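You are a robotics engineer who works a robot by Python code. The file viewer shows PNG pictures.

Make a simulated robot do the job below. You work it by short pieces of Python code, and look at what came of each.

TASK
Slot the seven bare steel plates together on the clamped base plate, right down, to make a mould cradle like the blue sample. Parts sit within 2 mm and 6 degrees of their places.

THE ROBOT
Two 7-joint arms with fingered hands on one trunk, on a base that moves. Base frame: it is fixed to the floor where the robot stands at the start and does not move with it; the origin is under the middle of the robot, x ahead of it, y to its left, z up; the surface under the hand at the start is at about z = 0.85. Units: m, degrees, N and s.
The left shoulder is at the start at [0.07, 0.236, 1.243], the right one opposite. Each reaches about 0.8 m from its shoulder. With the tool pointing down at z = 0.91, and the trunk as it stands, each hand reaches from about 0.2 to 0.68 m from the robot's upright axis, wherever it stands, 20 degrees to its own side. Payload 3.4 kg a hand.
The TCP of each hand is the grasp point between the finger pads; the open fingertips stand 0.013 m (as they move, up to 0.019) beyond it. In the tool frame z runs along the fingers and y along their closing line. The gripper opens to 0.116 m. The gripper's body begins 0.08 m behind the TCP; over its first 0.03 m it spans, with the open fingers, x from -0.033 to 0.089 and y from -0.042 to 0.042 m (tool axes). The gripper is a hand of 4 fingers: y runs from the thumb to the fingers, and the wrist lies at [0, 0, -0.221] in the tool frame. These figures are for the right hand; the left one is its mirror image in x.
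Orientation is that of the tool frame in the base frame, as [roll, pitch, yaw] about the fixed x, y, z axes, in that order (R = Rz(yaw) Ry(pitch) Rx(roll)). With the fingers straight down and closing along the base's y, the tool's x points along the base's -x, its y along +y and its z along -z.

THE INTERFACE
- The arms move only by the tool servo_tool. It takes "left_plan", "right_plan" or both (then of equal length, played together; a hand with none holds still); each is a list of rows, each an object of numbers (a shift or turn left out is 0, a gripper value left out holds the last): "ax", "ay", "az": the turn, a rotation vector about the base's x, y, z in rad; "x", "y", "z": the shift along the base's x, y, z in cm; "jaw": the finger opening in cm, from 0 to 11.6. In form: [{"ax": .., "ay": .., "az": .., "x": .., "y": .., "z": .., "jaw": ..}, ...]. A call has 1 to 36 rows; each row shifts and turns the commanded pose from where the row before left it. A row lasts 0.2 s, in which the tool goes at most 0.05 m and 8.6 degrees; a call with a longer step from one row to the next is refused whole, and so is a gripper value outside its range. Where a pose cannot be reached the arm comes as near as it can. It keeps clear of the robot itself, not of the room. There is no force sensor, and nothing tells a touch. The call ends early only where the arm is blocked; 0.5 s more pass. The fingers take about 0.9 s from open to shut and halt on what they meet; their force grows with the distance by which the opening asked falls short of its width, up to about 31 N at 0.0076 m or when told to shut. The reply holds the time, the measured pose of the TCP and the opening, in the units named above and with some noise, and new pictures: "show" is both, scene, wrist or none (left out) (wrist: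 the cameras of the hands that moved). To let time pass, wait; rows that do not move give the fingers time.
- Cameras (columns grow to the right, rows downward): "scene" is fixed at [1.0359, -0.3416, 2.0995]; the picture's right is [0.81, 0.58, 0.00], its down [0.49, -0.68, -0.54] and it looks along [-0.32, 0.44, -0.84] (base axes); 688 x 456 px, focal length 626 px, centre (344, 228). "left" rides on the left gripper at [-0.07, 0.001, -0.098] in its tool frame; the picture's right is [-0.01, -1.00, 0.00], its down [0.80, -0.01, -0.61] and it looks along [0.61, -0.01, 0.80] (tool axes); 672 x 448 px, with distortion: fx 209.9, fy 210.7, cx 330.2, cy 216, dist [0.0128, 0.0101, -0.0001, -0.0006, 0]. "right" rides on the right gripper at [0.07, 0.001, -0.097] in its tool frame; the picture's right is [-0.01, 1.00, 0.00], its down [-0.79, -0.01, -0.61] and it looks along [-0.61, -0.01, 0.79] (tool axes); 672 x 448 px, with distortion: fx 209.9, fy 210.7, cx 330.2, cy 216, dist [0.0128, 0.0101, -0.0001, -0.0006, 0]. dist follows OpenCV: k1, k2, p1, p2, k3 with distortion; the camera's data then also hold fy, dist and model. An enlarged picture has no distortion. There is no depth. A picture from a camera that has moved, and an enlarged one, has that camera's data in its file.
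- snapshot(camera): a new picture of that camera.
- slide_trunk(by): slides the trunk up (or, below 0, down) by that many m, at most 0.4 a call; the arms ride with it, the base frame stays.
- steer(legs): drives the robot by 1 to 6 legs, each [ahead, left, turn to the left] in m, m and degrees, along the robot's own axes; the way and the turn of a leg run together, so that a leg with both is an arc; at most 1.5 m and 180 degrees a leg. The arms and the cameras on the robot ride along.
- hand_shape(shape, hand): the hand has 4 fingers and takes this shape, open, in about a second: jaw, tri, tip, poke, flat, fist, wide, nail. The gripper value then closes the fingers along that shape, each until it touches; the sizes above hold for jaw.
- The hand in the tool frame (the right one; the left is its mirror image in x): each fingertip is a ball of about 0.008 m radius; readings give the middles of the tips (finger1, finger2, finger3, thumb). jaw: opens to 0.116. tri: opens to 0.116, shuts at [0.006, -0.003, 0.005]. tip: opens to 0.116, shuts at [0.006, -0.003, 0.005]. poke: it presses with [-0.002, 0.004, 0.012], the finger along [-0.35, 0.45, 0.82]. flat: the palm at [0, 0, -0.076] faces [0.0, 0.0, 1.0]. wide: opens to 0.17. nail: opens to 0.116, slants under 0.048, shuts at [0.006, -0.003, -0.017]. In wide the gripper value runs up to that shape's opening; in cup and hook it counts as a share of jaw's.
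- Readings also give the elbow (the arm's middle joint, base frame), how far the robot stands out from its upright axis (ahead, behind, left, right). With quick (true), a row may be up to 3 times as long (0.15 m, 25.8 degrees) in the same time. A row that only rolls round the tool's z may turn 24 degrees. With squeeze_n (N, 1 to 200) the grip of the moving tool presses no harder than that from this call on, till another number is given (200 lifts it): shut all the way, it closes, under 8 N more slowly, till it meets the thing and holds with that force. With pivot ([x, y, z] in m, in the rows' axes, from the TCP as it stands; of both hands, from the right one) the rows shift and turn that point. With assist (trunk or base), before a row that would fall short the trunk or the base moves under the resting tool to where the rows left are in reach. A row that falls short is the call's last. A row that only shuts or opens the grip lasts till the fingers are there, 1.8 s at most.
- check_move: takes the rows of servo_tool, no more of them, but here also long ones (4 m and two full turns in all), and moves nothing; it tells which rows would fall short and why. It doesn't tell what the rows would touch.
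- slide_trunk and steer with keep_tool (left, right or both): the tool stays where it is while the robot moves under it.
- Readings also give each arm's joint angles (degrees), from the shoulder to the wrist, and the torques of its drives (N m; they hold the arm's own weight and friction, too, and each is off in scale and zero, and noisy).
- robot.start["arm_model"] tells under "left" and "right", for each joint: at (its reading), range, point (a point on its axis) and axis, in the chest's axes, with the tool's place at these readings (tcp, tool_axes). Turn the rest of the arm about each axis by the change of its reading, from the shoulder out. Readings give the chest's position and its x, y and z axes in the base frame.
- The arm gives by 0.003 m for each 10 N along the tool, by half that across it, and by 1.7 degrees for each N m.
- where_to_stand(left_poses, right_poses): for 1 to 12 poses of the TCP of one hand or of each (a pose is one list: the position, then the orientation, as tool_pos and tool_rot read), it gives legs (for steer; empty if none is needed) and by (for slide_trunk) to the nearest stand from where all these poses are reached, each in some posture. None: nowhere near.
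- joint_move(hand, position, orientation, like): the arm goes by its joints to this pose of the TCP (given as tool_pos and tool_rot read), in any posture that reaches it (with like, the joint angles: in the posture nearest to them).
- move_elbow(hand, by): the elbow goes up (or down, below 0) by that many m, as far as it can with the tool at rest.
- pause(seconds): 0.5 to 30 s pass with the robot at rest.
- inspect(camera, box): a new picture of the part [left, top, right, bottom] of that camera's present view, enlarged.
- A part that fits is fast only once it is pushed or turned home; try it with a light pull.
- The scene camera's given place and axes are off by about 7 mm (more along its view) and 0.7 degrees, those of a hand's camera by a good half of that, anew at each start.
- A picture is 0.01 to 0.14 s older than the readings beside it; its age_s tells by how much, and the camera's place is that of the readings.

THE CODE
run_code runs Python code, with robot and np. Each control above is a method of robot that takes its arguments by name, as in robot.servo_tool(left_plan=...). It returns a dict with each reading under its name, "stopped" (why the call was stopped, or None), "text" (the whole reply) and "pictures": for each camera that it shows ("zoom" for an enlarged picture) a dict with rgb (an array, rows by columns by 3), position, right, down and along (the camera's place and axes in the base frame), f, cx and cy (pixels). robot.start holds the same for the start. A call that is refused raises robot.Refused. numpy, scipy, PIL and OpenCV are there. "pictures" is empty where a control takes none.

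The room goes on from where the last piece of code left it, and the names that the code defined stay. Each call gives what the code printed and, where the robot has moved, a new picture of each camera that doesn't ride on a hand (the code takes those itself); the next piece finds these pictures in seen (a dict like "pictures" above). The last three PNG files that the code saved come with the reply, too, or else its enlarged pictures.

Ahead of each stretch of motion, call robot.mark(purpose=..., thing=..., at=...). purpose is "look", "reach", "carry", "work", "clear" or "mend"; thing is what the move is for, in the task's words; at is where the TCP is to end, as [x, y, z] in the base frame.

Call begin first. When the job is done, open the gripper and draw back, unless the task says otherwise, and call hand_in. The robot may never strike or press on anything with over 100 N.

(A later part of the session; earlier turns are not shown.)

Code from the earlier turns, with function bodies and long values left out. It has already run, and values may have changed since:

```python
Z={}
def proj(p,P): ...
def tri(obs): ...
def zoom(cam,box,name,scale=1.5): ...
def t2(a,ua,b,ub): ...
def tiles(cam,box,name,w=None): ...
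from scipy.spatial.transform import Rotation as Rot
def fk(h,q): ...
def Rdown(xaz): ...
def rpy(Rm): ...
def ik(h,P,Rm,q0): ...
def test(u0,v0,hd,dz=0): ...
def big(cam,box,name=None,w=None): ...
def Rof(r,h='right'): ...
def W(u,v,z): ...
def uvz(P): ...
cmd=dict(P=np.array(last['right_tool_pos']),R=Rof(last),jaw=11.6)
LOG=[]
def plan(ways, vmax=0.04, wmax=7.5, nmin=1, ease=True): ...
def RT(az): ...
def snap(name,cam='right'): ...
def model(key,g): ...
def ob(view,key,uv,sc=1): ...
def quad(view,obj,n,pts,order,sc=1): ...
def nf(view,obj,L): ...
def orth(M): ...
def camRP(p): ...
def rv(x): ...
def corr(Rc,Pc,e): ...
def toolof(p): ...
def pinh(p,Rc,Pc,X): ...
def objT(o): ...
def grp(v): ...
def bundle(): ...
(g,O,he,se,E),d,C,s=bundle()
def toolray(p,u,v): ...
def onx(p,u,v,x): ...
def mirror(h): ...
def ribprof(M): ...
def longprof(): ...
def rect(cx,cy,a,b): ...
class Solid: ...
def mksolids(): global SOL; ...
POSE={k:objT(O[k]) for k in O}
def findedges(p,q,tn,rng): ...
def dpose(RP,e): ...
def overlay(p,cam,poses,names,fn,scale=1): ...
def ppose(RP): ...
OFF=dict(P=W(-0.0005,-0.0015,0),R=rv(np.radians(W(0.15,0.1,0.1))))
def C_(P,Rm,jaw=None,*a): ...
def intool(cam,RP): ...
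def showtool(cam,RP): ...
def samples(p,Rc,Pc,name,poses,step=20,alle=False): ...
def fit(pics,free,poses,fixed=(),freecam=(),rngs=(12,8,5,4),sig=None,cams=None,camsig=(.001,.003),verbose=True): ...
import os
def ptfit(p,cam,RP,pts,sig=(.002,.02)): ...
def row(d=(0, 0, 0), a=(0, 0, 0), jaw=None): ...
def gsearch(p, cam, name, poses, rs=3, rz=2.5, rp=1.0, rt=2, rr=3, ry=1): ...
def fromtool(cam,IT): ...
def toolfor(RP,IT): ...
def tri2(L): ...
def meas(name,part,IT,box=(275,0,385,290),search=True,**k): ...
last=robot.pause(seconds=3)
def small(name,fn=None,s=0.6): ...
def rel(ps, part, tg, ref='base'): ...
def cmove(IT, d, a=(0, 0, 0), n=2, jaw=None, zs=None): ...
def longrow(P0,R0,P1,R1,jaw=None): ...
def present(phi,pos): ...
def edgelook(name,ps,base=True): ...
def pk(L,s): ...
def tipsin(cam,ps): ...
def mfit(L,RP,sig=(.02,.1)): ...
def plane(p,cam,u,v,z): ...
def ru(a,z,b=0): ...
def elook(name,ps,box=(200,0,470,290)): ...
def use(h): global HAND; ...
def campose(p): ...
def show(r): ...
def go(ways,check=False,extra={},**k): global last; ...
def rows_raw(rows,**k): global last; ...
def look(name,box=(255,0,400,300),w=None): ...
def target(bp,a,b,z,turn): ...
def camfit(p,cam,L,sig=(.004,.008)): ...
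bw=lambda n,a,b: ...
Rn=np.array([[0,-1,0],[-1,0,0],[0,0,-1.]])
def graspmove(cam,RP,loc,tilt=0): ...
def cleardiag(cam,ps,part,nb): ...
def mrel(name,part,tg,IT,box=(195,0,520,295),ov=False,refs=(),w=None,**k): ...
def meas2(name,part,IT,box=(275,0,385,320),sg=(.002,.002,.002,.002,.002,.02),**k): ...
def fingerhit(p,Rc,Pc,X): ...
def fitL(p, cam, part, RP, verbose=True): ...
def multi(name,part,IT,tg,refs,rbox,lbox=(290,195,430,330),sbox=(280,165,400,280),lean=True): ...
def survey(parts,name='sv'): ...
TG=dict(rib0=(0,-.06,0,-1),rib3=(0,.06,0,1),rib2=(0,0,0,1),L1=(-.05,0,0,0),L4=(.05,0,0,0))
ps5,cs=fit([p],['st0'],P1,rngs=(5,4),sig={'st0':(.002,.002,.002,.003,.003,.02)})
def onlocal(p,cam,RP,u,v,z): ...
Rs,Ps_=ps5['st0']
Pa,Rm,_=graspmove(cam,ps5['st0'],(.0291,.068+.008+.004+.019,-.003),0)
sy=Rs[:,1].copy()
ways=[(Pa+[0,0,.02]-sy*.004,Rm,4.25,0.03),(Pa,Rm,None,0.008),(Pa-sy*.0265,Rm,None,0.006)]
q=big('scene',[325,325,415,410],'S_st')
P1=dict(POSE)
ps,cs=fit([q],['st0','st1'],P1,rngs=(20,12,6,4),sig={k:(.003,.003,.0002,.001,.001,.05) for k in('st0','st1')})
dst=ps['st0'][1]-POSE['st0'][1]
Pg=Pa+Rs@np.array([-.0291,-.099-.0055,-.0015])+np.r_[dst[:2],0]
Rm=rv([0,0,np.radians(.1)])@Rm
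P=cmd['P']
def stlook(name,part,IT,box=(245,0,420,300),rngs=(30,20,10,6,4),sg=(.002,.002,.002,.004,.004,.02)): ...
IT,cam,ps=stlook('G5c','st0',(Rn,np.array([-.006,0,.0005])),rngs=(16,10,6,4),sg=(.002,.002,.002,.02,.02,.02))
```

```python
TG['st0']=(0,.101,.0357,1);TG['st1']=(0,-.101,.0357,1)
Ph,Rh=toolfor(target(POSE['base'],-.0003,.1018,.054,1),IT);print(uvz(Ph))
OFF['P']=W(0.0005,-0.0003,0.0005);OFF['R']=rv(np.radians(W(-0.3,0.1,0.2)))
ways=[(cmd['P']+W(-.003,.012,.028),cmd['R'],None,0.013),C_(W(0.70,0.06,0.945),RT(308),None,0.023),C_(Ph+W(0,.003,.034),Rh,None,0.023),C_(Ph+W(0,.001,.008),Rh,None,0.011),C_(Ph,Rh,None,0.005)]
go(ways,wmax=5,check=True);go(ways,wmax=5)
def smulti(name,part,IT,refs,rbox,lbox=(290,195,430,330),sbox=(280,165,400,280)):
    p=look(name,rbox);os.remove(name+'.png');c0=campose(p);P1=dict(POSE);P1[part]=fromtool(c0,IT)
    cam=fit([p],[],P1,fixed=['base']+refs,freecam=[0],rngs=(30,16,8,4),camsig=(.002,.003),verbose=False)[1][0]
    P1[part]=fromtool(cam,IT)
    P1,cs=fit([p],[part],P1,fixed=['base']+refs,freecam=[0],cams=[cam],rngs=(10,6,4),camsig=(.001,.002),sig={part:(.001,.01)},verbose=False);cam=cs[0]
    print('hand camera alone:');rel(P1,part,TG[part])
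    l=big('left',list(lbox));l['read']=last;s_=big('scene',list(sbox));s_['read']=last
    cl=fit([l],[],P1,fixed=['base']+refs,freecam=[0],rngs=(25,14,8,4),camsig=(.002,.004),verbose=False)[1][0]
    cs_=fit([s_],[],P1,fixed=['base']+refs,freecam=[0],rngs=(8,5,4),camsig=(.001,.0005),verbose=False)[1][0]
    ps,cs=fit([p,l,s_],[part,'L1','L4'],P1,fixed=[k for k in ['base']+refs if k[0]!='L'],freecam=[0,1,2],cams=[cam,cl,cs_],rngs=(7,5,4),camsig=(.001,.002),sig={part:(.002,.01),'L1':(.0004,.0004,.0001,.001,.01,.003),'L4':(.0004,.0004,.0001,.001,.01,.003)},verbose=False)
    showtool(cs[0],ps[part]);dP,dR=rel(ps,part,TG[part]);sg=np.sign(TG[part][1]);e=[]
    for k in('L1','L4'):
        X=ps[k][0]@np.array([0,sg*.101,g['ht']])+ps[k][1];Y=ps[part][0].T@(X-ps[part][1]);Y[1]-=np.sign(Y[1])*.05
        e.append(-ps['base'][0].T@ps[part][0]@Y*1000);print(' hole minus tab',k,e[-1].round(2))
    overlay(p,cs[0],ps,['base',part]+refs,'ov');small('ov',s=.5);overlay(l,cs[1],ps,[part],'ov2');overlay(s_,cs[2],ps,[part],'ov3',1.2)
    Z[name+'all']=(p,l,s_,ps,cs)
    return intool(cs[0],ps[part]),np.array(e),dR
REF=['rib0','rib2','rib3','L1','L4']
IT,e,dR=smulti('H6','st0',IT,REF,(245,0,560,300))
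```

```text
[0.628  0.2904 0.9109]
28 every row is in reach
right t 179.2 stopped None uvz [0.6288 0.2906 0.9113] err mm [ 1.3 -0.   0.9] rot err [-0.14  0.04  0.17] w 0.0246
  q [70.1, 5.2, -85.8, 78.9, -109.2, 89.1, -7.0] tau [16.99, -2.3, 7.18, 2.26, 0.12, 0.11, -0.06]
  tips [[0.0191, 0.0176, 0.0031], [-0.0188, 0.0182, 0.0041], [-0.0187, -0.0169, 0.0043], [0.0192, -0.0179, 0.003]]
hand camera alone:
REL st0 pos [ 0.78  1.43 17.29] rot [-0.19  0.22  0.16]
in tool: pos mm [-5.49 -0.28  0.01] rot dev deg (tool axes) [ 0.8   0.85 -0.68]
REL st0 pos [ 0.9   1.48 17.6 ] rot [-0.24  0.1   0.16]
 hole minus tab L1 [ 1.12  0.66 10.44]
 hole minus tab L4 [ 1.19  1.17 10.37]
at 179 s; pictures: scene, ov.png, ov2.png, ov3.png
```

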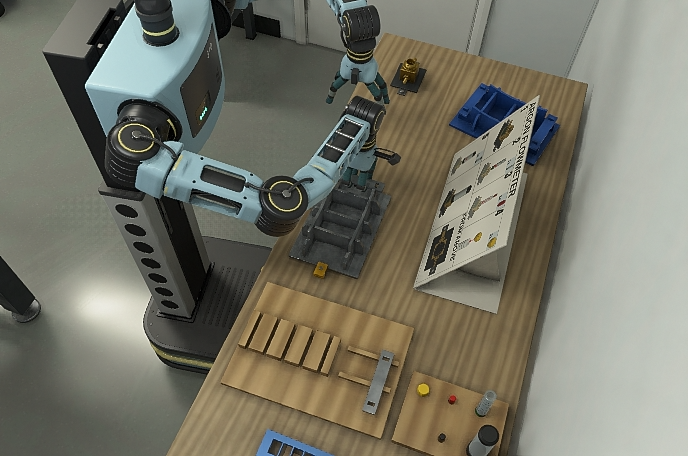

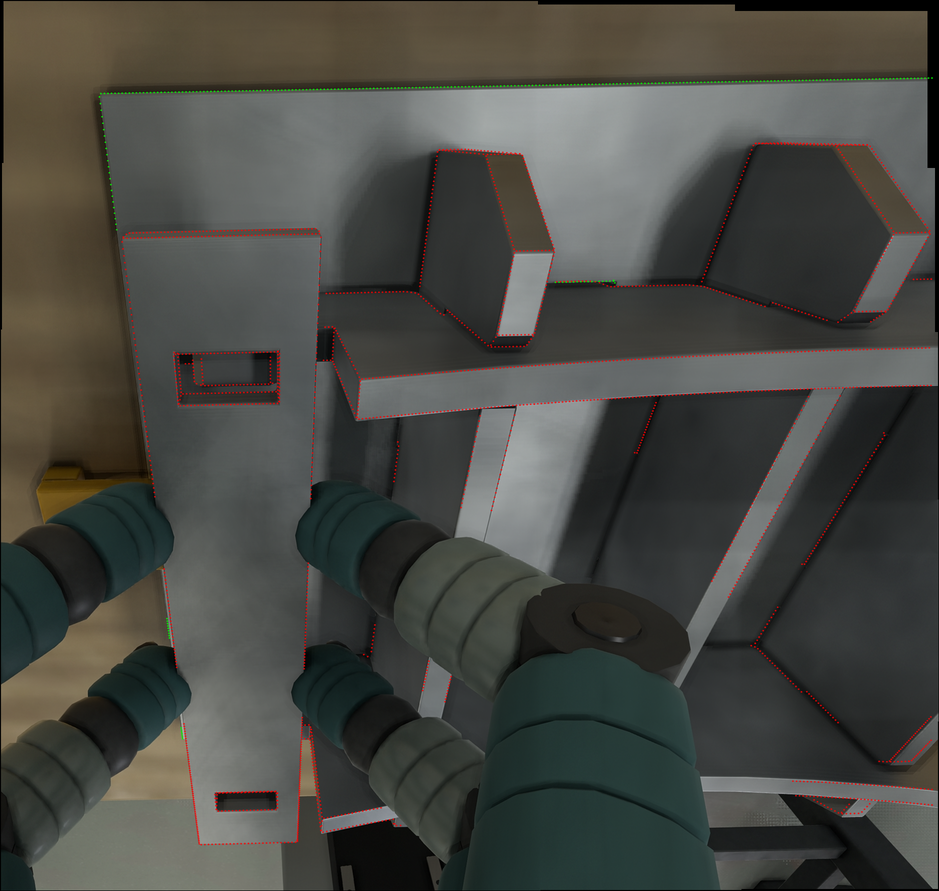

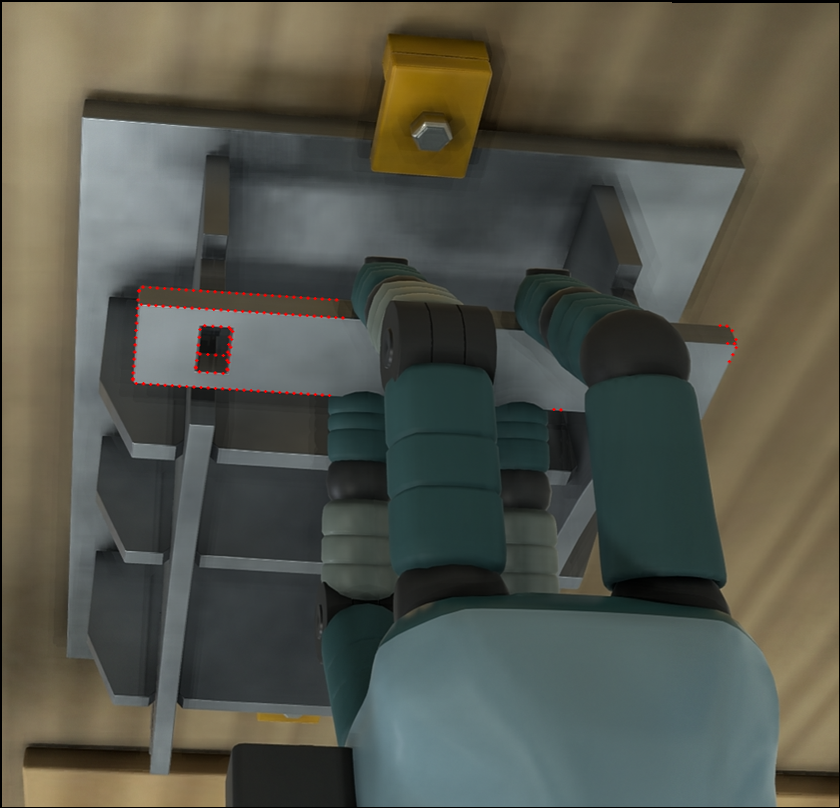

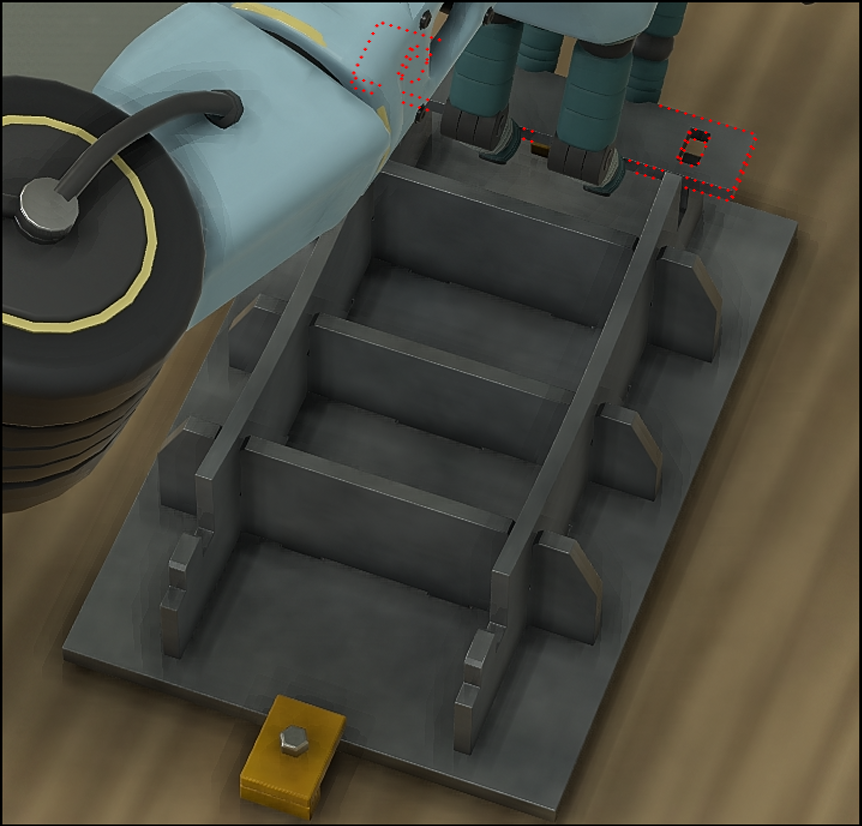

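```python
robot.mark(purpose="carry",thing="first strap plate",at=[float(x) for x in W(0.6277,0.2897,0.902)])
cmove(IT,(-1.15,-0.9,0),(0,0,-0.12),zs=[-1.0,-1.8])
IT,e,dR=smulti('H6b','st0',IT,REF,(245,0,560,300))
```

```text
right t 179.9 stopped None uvz [0.6278 0.2898 0.9078] err mm [1.4 0.  0.2] rot err [-0.23  0.14  0.39] w 0.0246
  q [69.9, 5.3, -86.0, 79.1, -109.4, 88.9, -6.9] tau [16.58, -2.45, 7.56, 2.31, -0.06, 0.03, 0.03]
  tips [[0.0191, 0.0176, 0.0031], [-0.0188, 0.0182, 0.0041], [-0.0187, -0.0169, 0.0043], [0.0192, -0.0179, 0.003]]
hand camera alone:
REL st0 pos [-0.2   0.67 14.29] rot [-0.31  0.23  0.19]
in tool: pos mm [-5.49 -0.28  0.05] rot dev deg (tool axes) [ 0.73  0.8  -0.69]
REL st0 pos [-0.08  0.71 14.55] rot [-0.33  0.17  0.18]
 hole minus tab L1 [ 0.15 -0.11  7.43]
 hole minus tab L4 [0.17 0.42 7.29]
at 180 s; pictures: scene, ov.png, ov2.png, ov3.png
```

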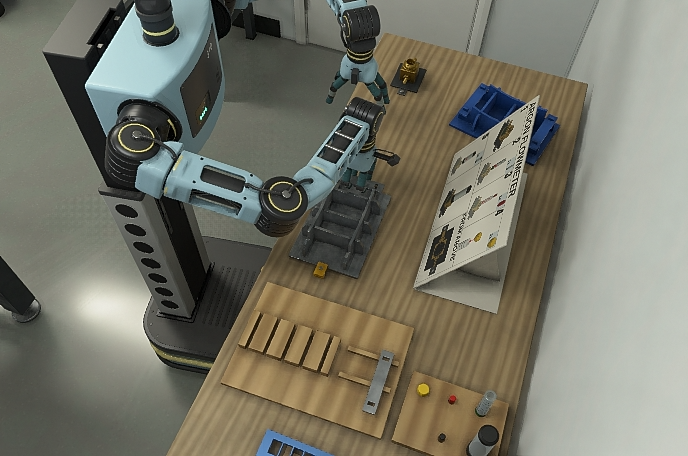

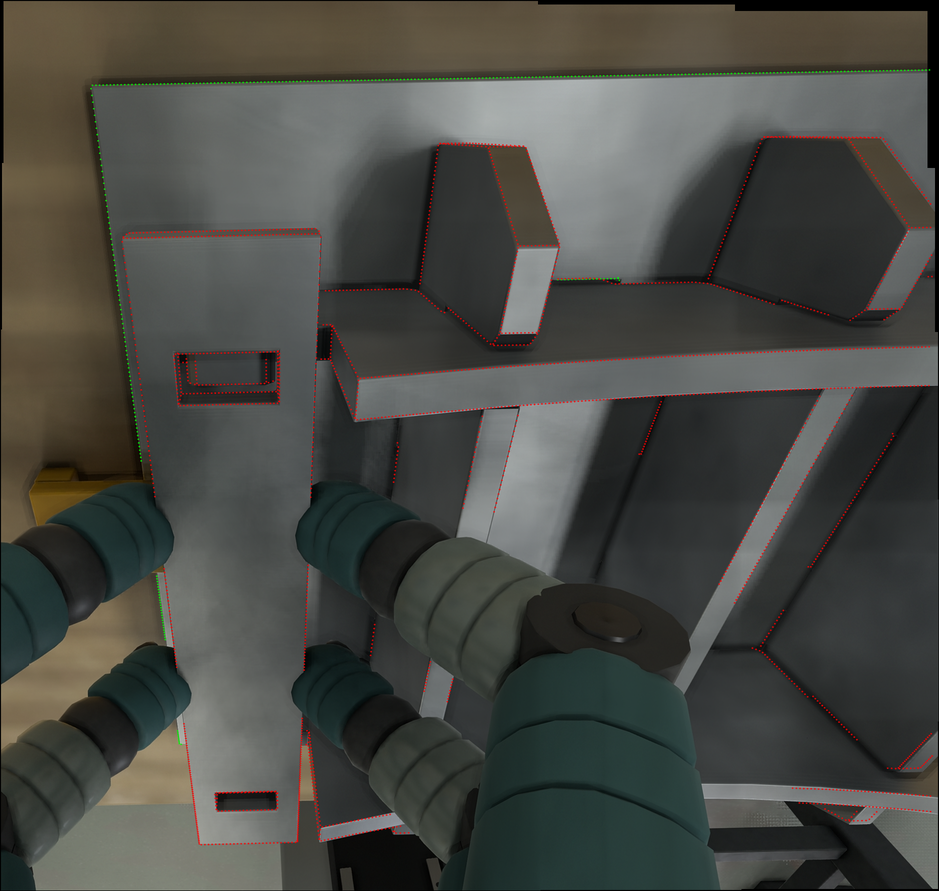

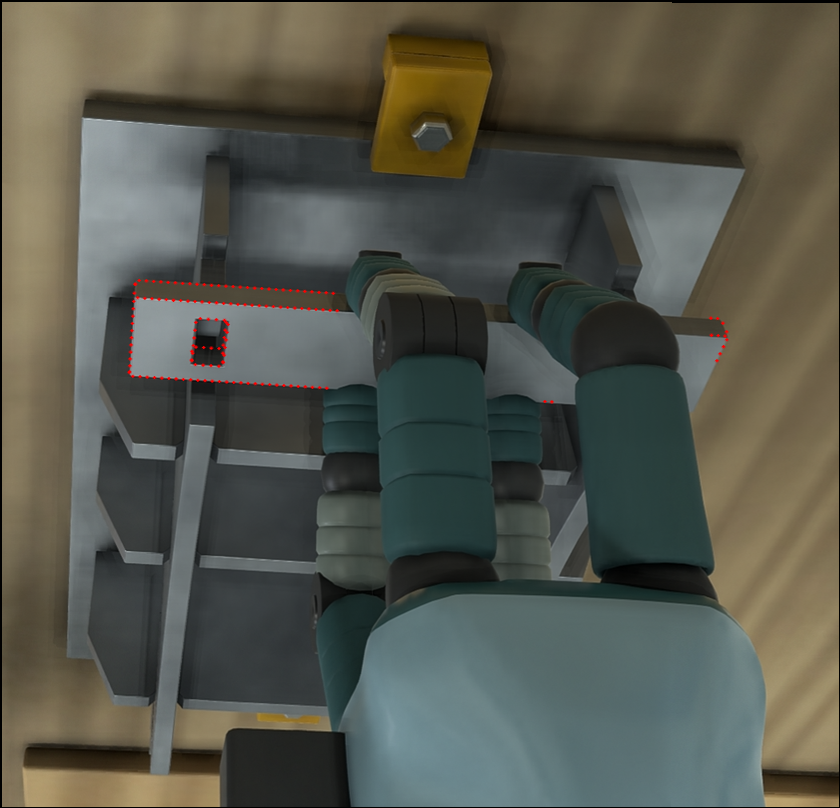

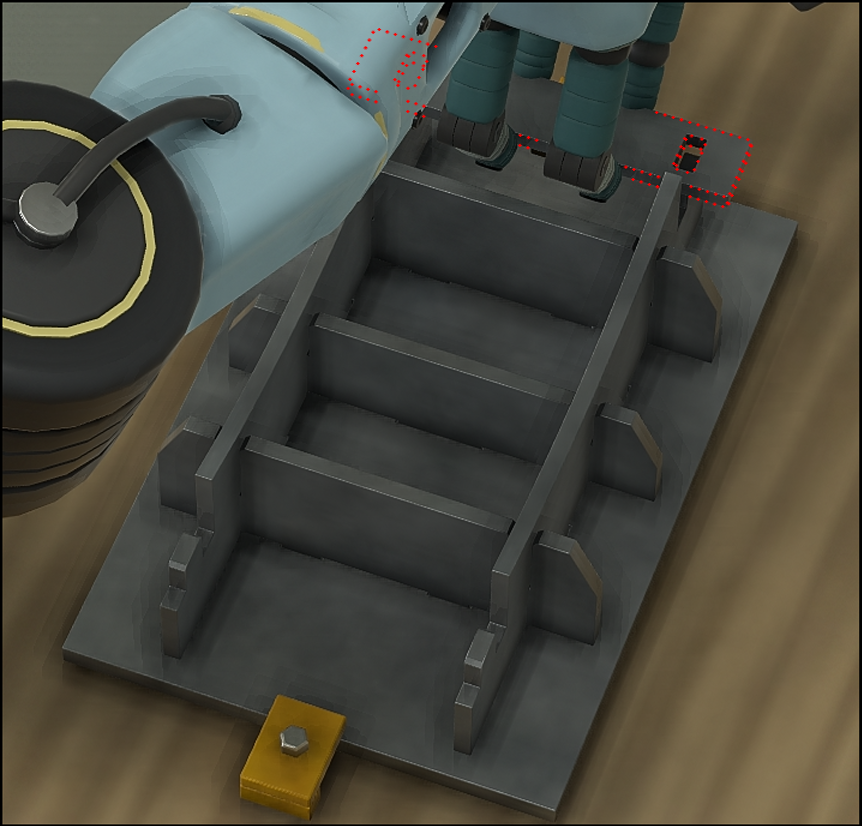

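```python
cmove(IT,(-0.1,0,0),zs=[-2,-2,-2.2])
IT,e,dR=smulti('H6c','st0',IT,REF,(245,0,560,300))
```

```text
right t 180.9 stopped None uvz [0.6289 0.2904 0.9013] err mm [ 2.6  0.7 -0.1] rot err [-0.23  0.14  0.39] w 0.0246
  q [69.3, 5.2, -86.5, 78.5, -109.9, 88.1, -7.1] tau [16.25, -2.26, 7.88, 1.88, -0.02, -0.14, -0.06]
  tips [[0.0191, 0.0176, 0.0031], [-0.0188, 0.0182, 0.0041], [-0.0187, -0.0169, 0.0043], [0.0192, -0.0179, 0.003]]
hand camera alone:
REL st0 pos [-0.27  0.87  7.96] rot [-0.36  0.03  0.04]
in tool: pos mm [-5.5  -0.29  0.  ] rot dev deg (tool axes) [ 0.7   0.97 -0.58]
REL st0 pos [-0.15  0.9   8.15] rot [-0.36  0.08  0.03]
 hole minus tab L1 [0.04 0.27 0.9 ]
 hole minus tab L4 [0.06 0.44 0.92]
at 181 s; pictures: scene, ov.png, ov2.png, ov3.png
```

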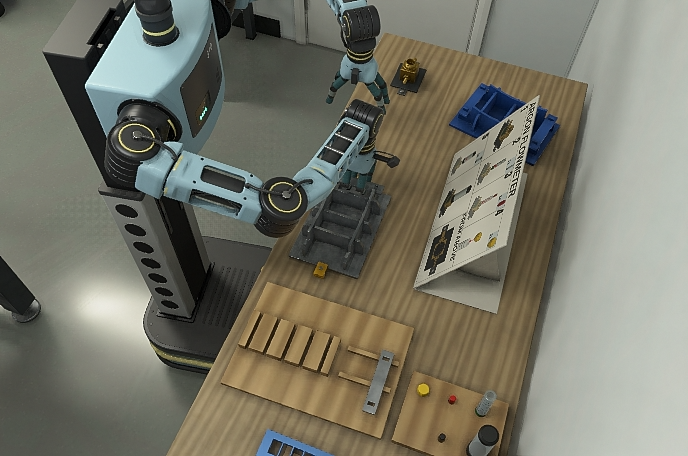

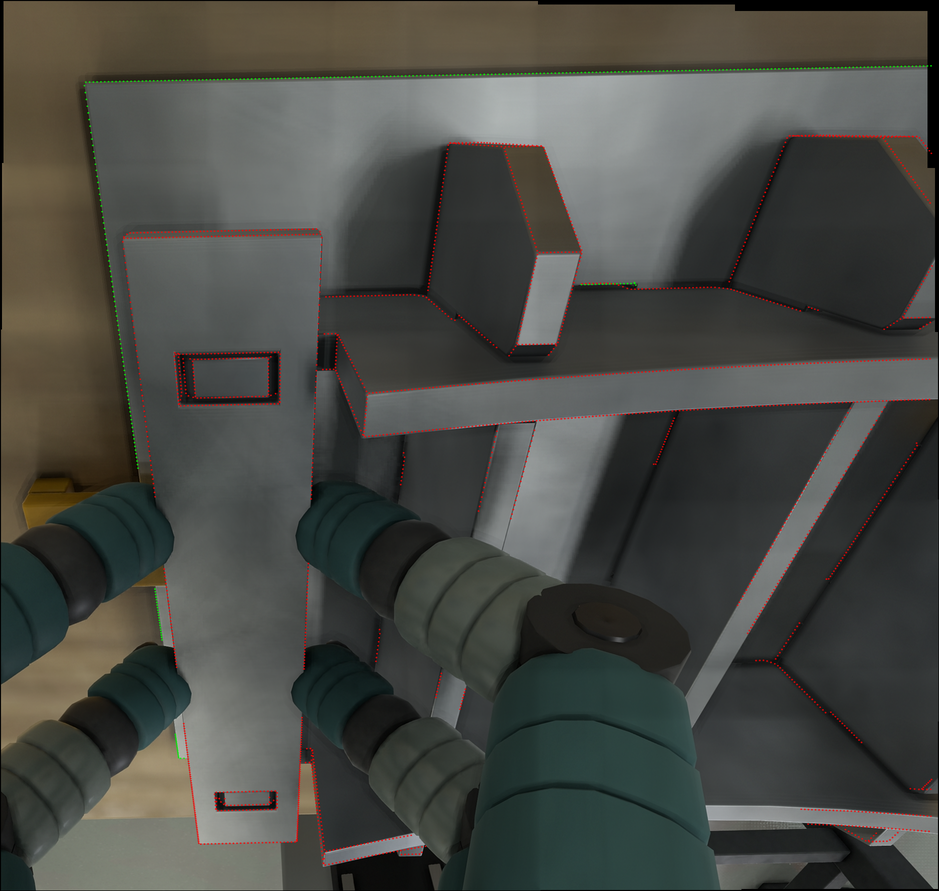

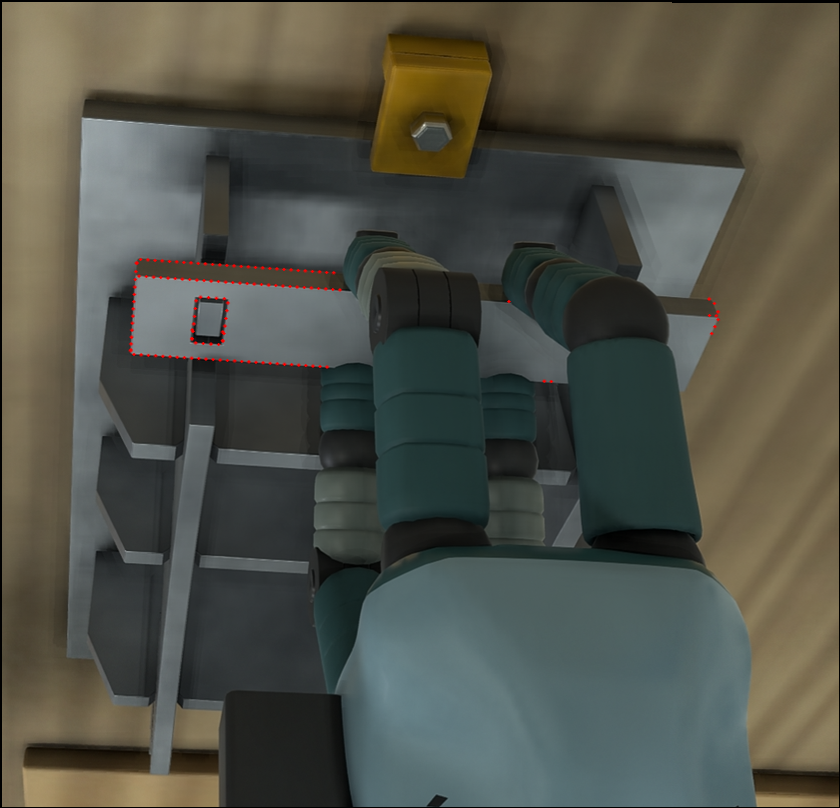

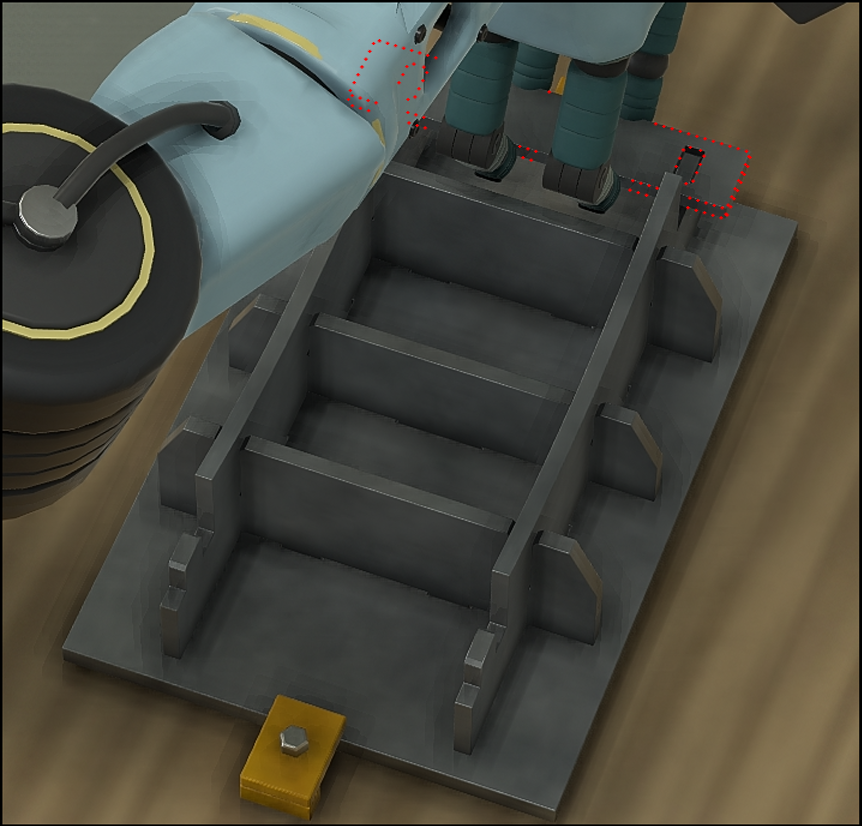

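```python
robot.mark(purpose="clear",thing="first strap plate",at=[float(x) for x in W(0.6277,0.2897,0.935)])
rows_raw([row(jaw=3.0),row(),row(),row((0,0,8)),row((0,0,14)),row((0,0,14),jaw=3.4)])
POSE['st0']=target(POSE['base'],*TG['st0'])
ps=survey(['st0','L1','L4'],'sv6')
```

```text
right t 183.0 stopped None uvz [0.6275 0.2898 0.9389] err mm [1.2 0.  1.5] rot err [-0.14  0.04  0.29] w 0.0331
  q [72.4, 5.8, -84.2, 81.3, -107.3, 91.8, -5.8] tau [16.71, -2.41, 7.1, 1.74, 0.07, 0.06, -0.05]
  tips [[0.0191, 0.025, 0.0051], [-0.019, 0.0244, 0.0049], [-0.0189, -0.0252, 0.005], [0.019, -0.0254, 0.0047]]
REL st0 pos [0.1  0.79 0.62] rot [-0.02  0.03  0.09]
REL L1 pos [-0.45 -0.12  0.71] rot [-0.21  0.26 -0.01]
REL L4 pos [-0.71  0.87  0.36] rot [0.27 0.48 0.01]
at 183 s; pictures: scene, ov2.png, ov3.png
```

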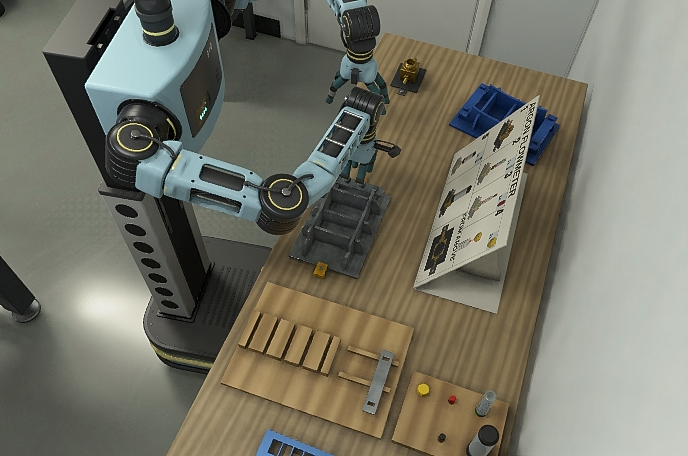

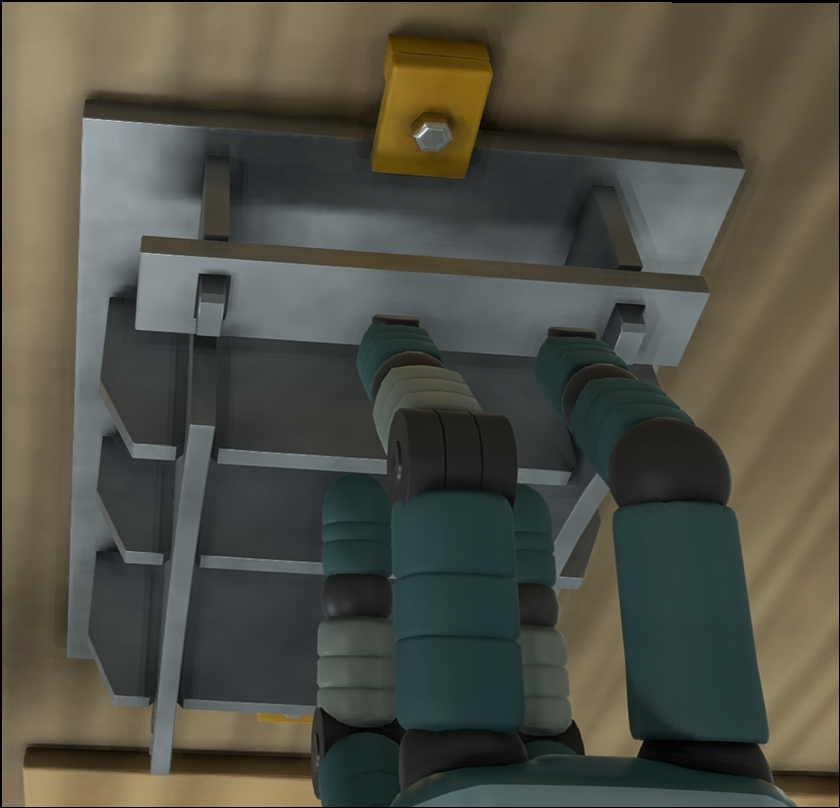

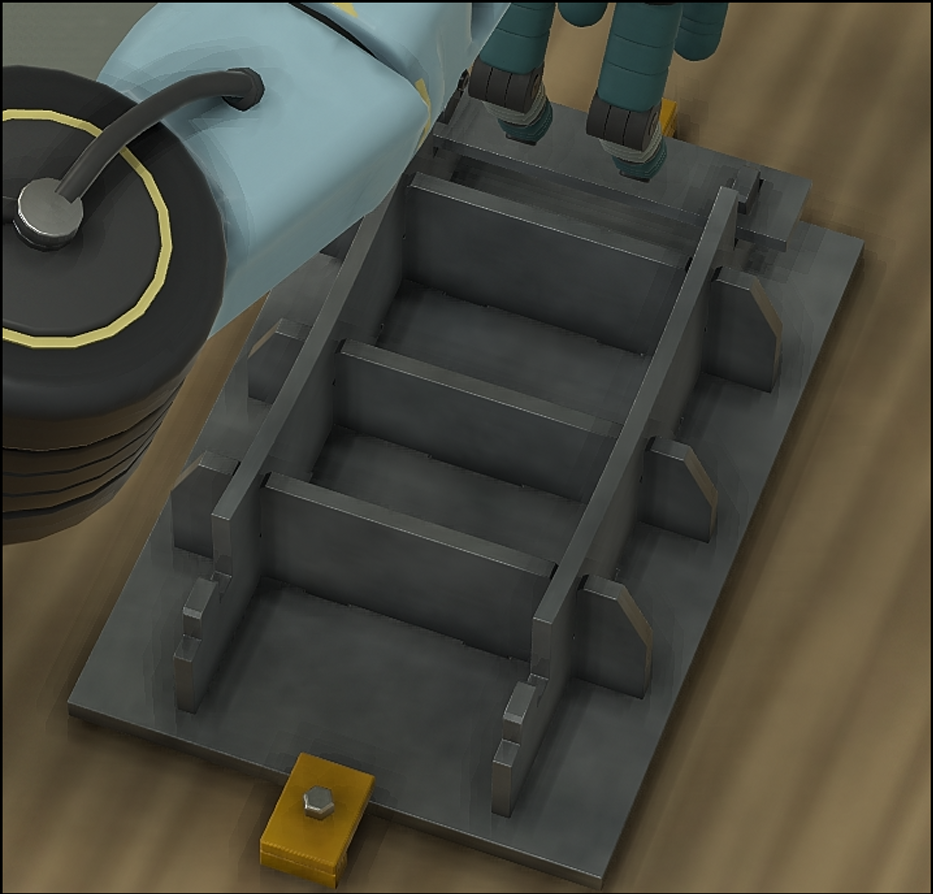

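```python
POSE['st0']=ps['st0']
for r,c in LOG[-16:]:
    print(round(r.get('time',r.get('t',0)) or 0,1) if isinstance(r.get('time',r.get('t',0)),(int,float)) else '', c['P'].round(4), c['jaw'], Rot.from_matrix(c['R']).as_euler('xyz',degrees=True).round(1))
print(ppose(POSE['st1']),POSE['st1'])
print(Rn)
print(toolfor(POSE['st1'],(Rn,np.array([-.0055,0,.004]))))
```

```text
0 [0.7202 0.0512 0.9068] 0 [-179.6   -0.2  -73. ]
0 [0.7202 0.0512 0.9138] 0 [-179.6   -0.2  -73. ]
0 [0.598  0.3573 0.9508] 0 [-180.     0.3  -74.6]
0 [0.5985 0.3564 0.9227] 0 [179.8   0.3 -74.7]
0 [0.5981 0.3565 0.8997] 0 [179.8   0.3 -74.7]
0 [0.5981 0.3565 0.8932] 0 [179.8   0.3 -74.7]
0 [0.5981 0.3565 0.9402] 1.7 [179.8   0.3 -74.7]
0 [0.7791 0.0748 0.8995] 3.8 [-179.8   -0.   -73.2]
0 [0.7858 0.153  0.8761] 4.25 [-179.6    0.3  -73. ]
0 [0.7867 0.0496 0.8785] 3.7 [-179.6    0.3  -72.9]
0 [0.7867 0.0496 0.8761] 0 [-179.6    0.3  -72.7]
0 [0.7867 0.0496 0.8841] 0 [-179.6    0.3  -72.7]
0 [0.527  0.4478 0.9104] 0 [179.4   0.8  14.8]
0 [0.5261 0.4466 0.9076] 0 [179.4   0.8  14.7]
0 [0.526  0.4466 0.9014] 0 [179.4   0.8  14.7]
0 [0.526  0.4466 0.9374] 3.4 [179.4   0.8  14.7]
(array([ 831.63, -156.61,  874.82]), array([ 0.  , -0.  ,  0.67])) (array([[ 0.9604, -0.2785, -0.    ],
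       [ 0.2785,  0.9604, -0.0001],
       [ 0.    ,  0.0001,  1.    ]]), array([0.8432, 0.0713, 0.8748]))
[[ 0. -1.  0.]
 [-1.  0.  0.]
 [ 0.  0. -1.]]
(array([0.8448, 0.0661, 0.8788]), array([[ 0.2785, -0.9604,  0.    ],
       [-0.9604, -0.2785,  0.0001],
       [-0.0001, -0.    , -1.    ]]))
at 183 s; pictures: none, as the robot has not moved
```

```python
s=seen['scene']
def ray(s,px,py,z):
    d=np.array(s['along'])+np.array(s['right'])*(px-s['cx'])/s['f']+np.array(s['down'])*(py-s['cy'])/s['f'];o=np.array(s['position']);return o+d*(z-o[2])/d[2]
for q in [(414,288),(447,152),(498,311)]: print(uvz(ray(s,*q,0.85)))
OFF['P']=W(0.001,-0.001,0.0005)
Pg,Rg=toolfor(POSE['st1'],(Rn,np.array([-.0055,0,.004])))
print(uvz(Pg))
ways=[C_(W(0.635,0.25,0.96),RT(352),3.7),C_(W(0.70,0.02,0.965),RT(308),3.7),C_(Pg+W(-0.015,0.02,0.055),RT(275),3.7),C_(Pg+np.array([0,0,.020]),Rg,3.7,0.025)]
go(ways,check=True)
```

```text
[0.8307 0.0597 0.85  ]
[0.7981 0.4675 0.85  ]
[1.0197 0.0686 0.85  ]
[ 0.8317 -0.1621  0.8788]
16 every row is in reach
at 183 s; pictures: scene
```

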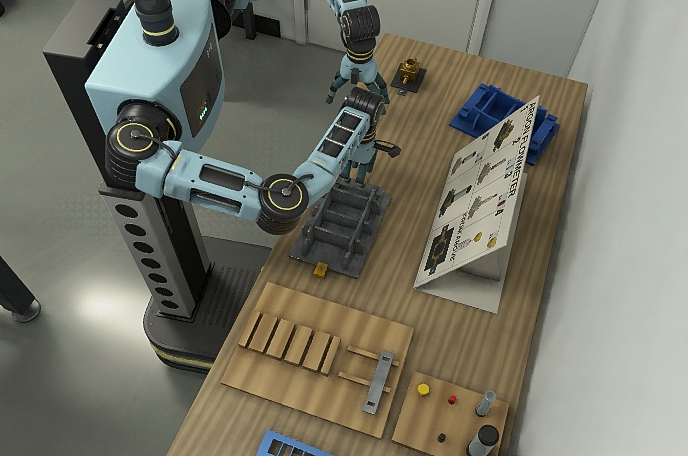

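```python
robot.mark(purpose="reach",thing="second strap plate",at=[float(x) for x in Pg-np.array([0,0,.004])])
go(ways)
ITh,cam,ps=stlook('G7a','st1',(Rn,np.array([-.0055,0,.024])))
```

```text
right t 187.5 stopped None uvz [ 0.8328 -0.1615  0.8993] err mm [ 2.1 -0.4  1. ] rot err [-0.    0.2   0.33] w 0.0367
  q [67.2, 46.3, -70.8, 50.5, -103.1, 81.7, 11.0] tau [16.87, 1.05, 5.1, 1.3, -0.02, 0.03, 0.02]
  tips [[0.0193, 0.0259, 0.0051], [-0.0198, 0.0272, 0.0048], [-0.0184, -0.0264, 0.0048], [0.0201, -0.0269, 0.0049]]
 pic 0 st1 n 170 med 0.56 inl 1.0 dT 0.0
  st1 d mm [-0.48 -0.39  0.75] deg [-0.26 -0.04  0.55] sd [0.02 0.03 0.08] [0.07 0.11 0.02]
in tool: pos mm [-5.12  0.49 23.25] rot dev deg (tool axes) [ 0.03  0.26 -0.55]
(array([ 829.65, -155.19,  875.31]), array([0.03, 0.03, 1.21]))
tip in part [-25.6 -24.3  18.1]
tip in part [-26.6  14.9  18.5]
tip in part [27.  12.9 18.5]
tip in part [ 27.2 -25.6  18.2]
at 188 s; pictures: scene, ov.png
```

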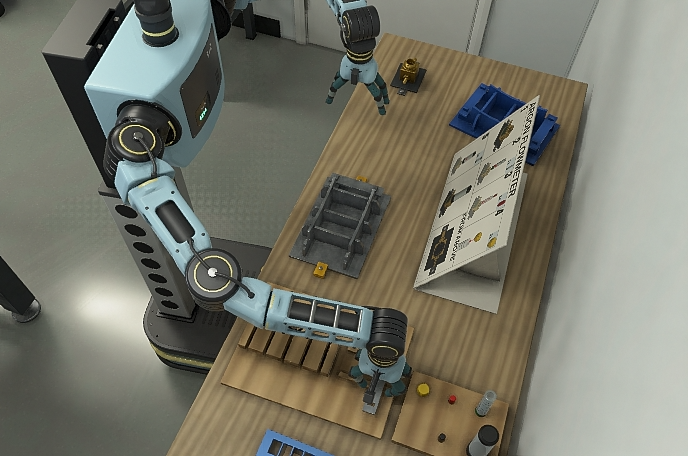

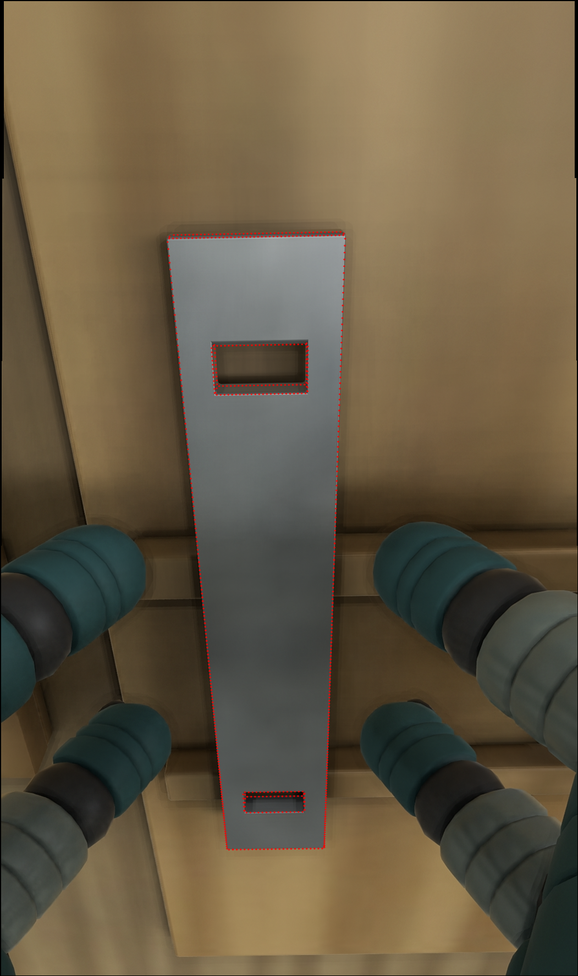

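```python
p=Z['G7a'];print(p.keys(),p['rgb'].shape,p['f'],p['cx'],p['cy'])
def bp(p,cam,px,py,RP,z):
    d=cam[0]@np.array([(px-p['cx'])/p['f'],(py-p['cy'])/p['f'],1]);o=RP[0].T@(cam[1]-RP[1]);d=RP[0].T@d
    return (o+d*(z-o[2])/d[2])*1000
for q in [(170,598),(350,598),(170,562),(350,560),(200,800),(200,772)]:
    print(q,bp(p,cam,q[0]/.55,q[1]/.55,ps['st1'],-.006).round(1))
print(bp(p,cam,228/.55,848/.55,ps['st1'],0).round(1))
from PIL import Image
a=p['rgb'][900:1600,150:900].astype(float);a=np.clip((a/255)**0.7*1.25*255,0,255).astype('uint8');Image.fromarray(a).save('crop.png')
```

```text
dict_keys(['position', 'right', 'down', 'along', 'f', 'cx', 'cy', 'rgb', 'cam', 'read', 'flt']) (1776, 1051, 3) 1262.65 511.5 1272.5
(170, 598) [20.4 -5.1 -6. ]
(350, 598) [-17.   -4.5  -6. ]
(170, 562) [ 19.5 -13.4  -6. ]
(350, 560) [-16.6 -13.2  -6. ]
(200, 800) [19.4 55.  -6. ]
(200, 772) [18.6 44.9 -6. ]
[12.5 67.1  0. ]
at 188 s; pictures: crop.png
```

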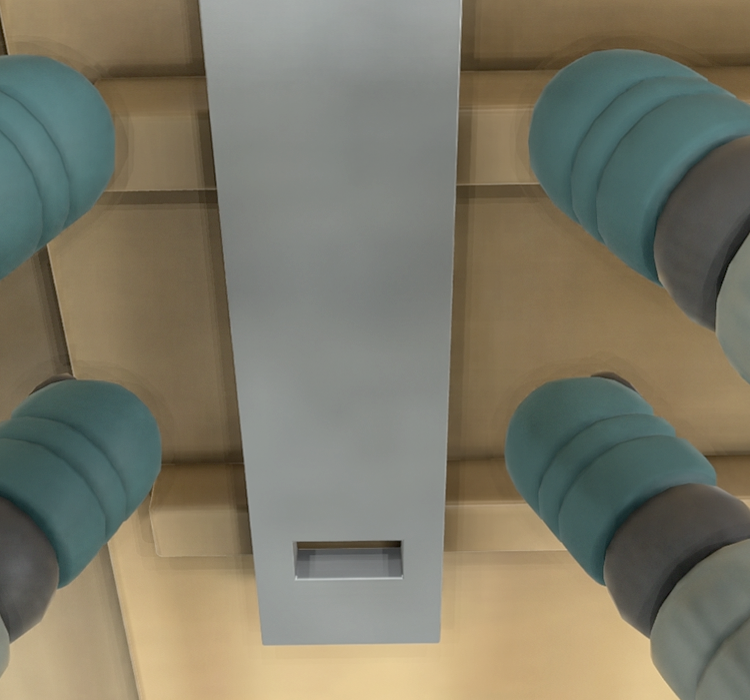

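```python
Pn,Rn_,ITe=graspmove(cam,ps['st1'],(0,-.0066,-.004))
print(uvz(Pn-cmd['P'])*1000)
go([(Pn+np.array([0,0,.012]),Rn_,3.7,0.012),(Pn,Rn_,3.7,0.008)],ease=False)
ITh,cam,ps=stlook('G7b','st1',ITe,rngs=(20,10,6,4))
```

```text
[ -0.434   -1.3689 -22.7274]
right t 188.6 stopped None uvz [ 0.8312 -0.1611  0.8759] err mm [0.9 1.4 0.3] rot err [-0.04  0.04  0.18] w 0.0367
  q [65.5, 44.5, -71.4, 47.5, -103.6, 78.9, 9.5] tau [16.71, 0.92, 4.99, 1.1, -0.05, 0.0, -0.02]
  tips [[0.0193, 0.0259, 0.0051], [-0.0198, 0.0272, 0.0048], [-0.0184, -0.0264, 0.0048], [0.0201, -0.0269, 0.0049]]
 pic 0 st1 n 191 med 0.54 inl 0.95 dT 0.0
  st1 d mm [-0.34 -0.66  0.22] deg [ 0.01 -0.03  0.05] sd [0.01 0.02 0.06] [0.06 0.11 0.02]
in tool: pos mm [-5.94  0.35  0.28] rot dev deg (tool axes) [ 0.03 -0.01 -0.05]
(array([ 830.3 , -155.68,  874.32]), array([-0.05, -0.08,  1.23]))
tip in part [-25.6 -25.2  -4.8]
tip in part [-26.8  13.9  -4.5]
tip in part [26.8 12.4 -4.5]
tip in part [ 27.2 -26.1  -4.6]
at 189 s; pictures: scene, ov.png
```

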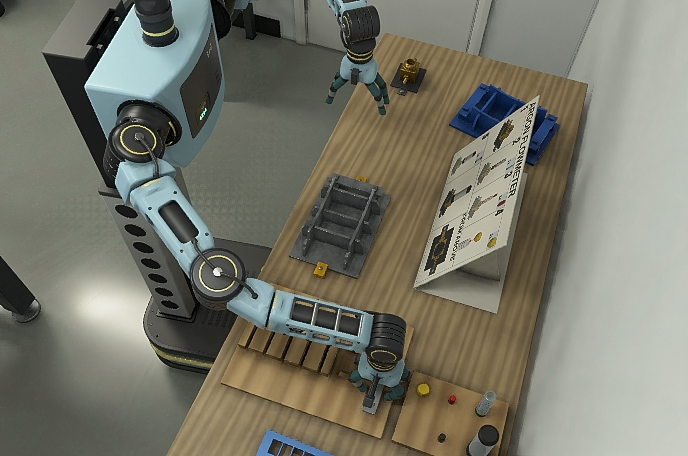

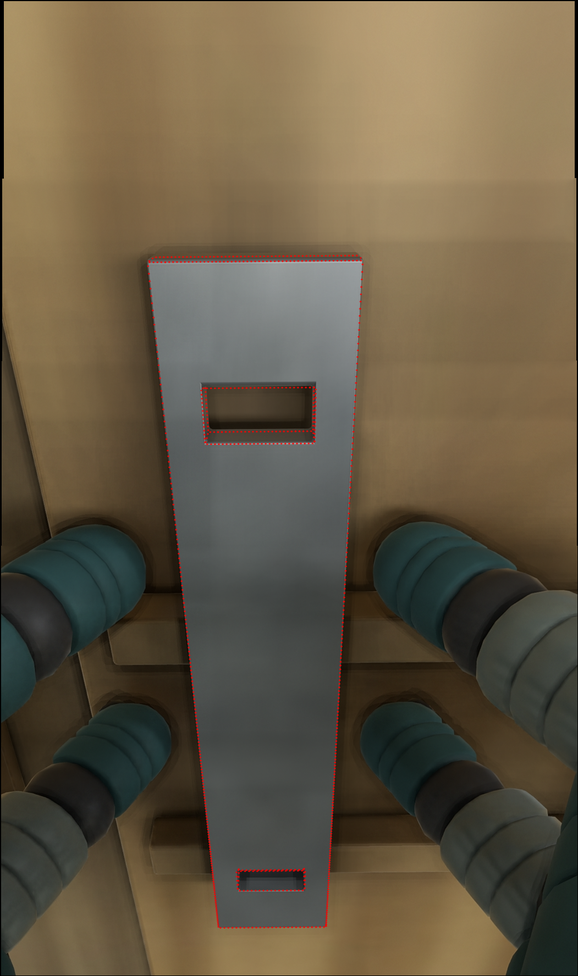

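```python
p=Z['G7b'];p0=Z['H6b']
print(g)
def crop(a,box,s=3,gam=.7):
    x0,y0,x1,y1=box;b=a[y0:y1,x0:x1].astype(float);b=np.clip((b/255)**gam*1.2*255,0,255).astype('uint8');return np.array(Image.fromarray(b).resize(((x1-x0)*s,(y1-y0)*s),Image.LANCZOS))
A=crop(p['rgb'],(240,440,690,860),2);B=crop(p0['rgb'],(220,440,670,860),2)
A2=crop(p['rgb'],(380,1530,605,1720),4);B2=crop(p0['rgb'],(380,1530,605,1720),4)
Image.fromarray(np.vstack([np.hstack([A,B]),np.hstack([A2,B2])])).save('crop.png')
print(p0['rgb'].shape,p0['cx'],p0['cy'],p0['f'])
```

```text
{'A': 0.0849, 'B': 0.1249, 'su': 0.05, 'lv': 0.03, 'w': 0.0069, 'll': 0.0169, 'ru': 0.026, 'rv': 0.06, 'rl': 0.0149, 'ml': 0.0309, 'T': np.float64(0.005453930363658933), 's1': np.float64(0.044701101342922656), 's2': np.float64(0.05529982318390504), 's3': np.float64(0.0659504864194796), 'a': np.float64(0.07595453461910953), 'n1': np.float64(0.046870361922720385), 'n2': np.float64(0.05317657561570395), 'h': np.float64(0.04988493665650186), 'hs': np.float64(0.029685000354695727), 'hn': np.float64(0.021882932796550077), 'hM': np.float64(0.040195752237904024), 'hsM': np.float64(0.020822014271244242), 'hnM': np.float64(0.022080738380394177), 'c': np.float64(0.08384799213485138), 'H': np.float64(0.06000123343649975), 'hb': np.float64(0.029649054418041103), 't1': np.float64(0.0940219645998619), 't2': np.float64(0.10803710422143258), 'ch': np.float64(0.0014727192926366158), 'ht': np.float64(0.04270180881147339), 'Lh': np.float64(0.11575160720280481), 'sl': 0.0679, 'sw': 0.0129, 'hv': 0.05, 'hl': 0.00365, 'hw': 0.0076}
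(1782, 1878, 3) 512.5 1277.5 1267.3
at 189 s; pictures: crop.png
```

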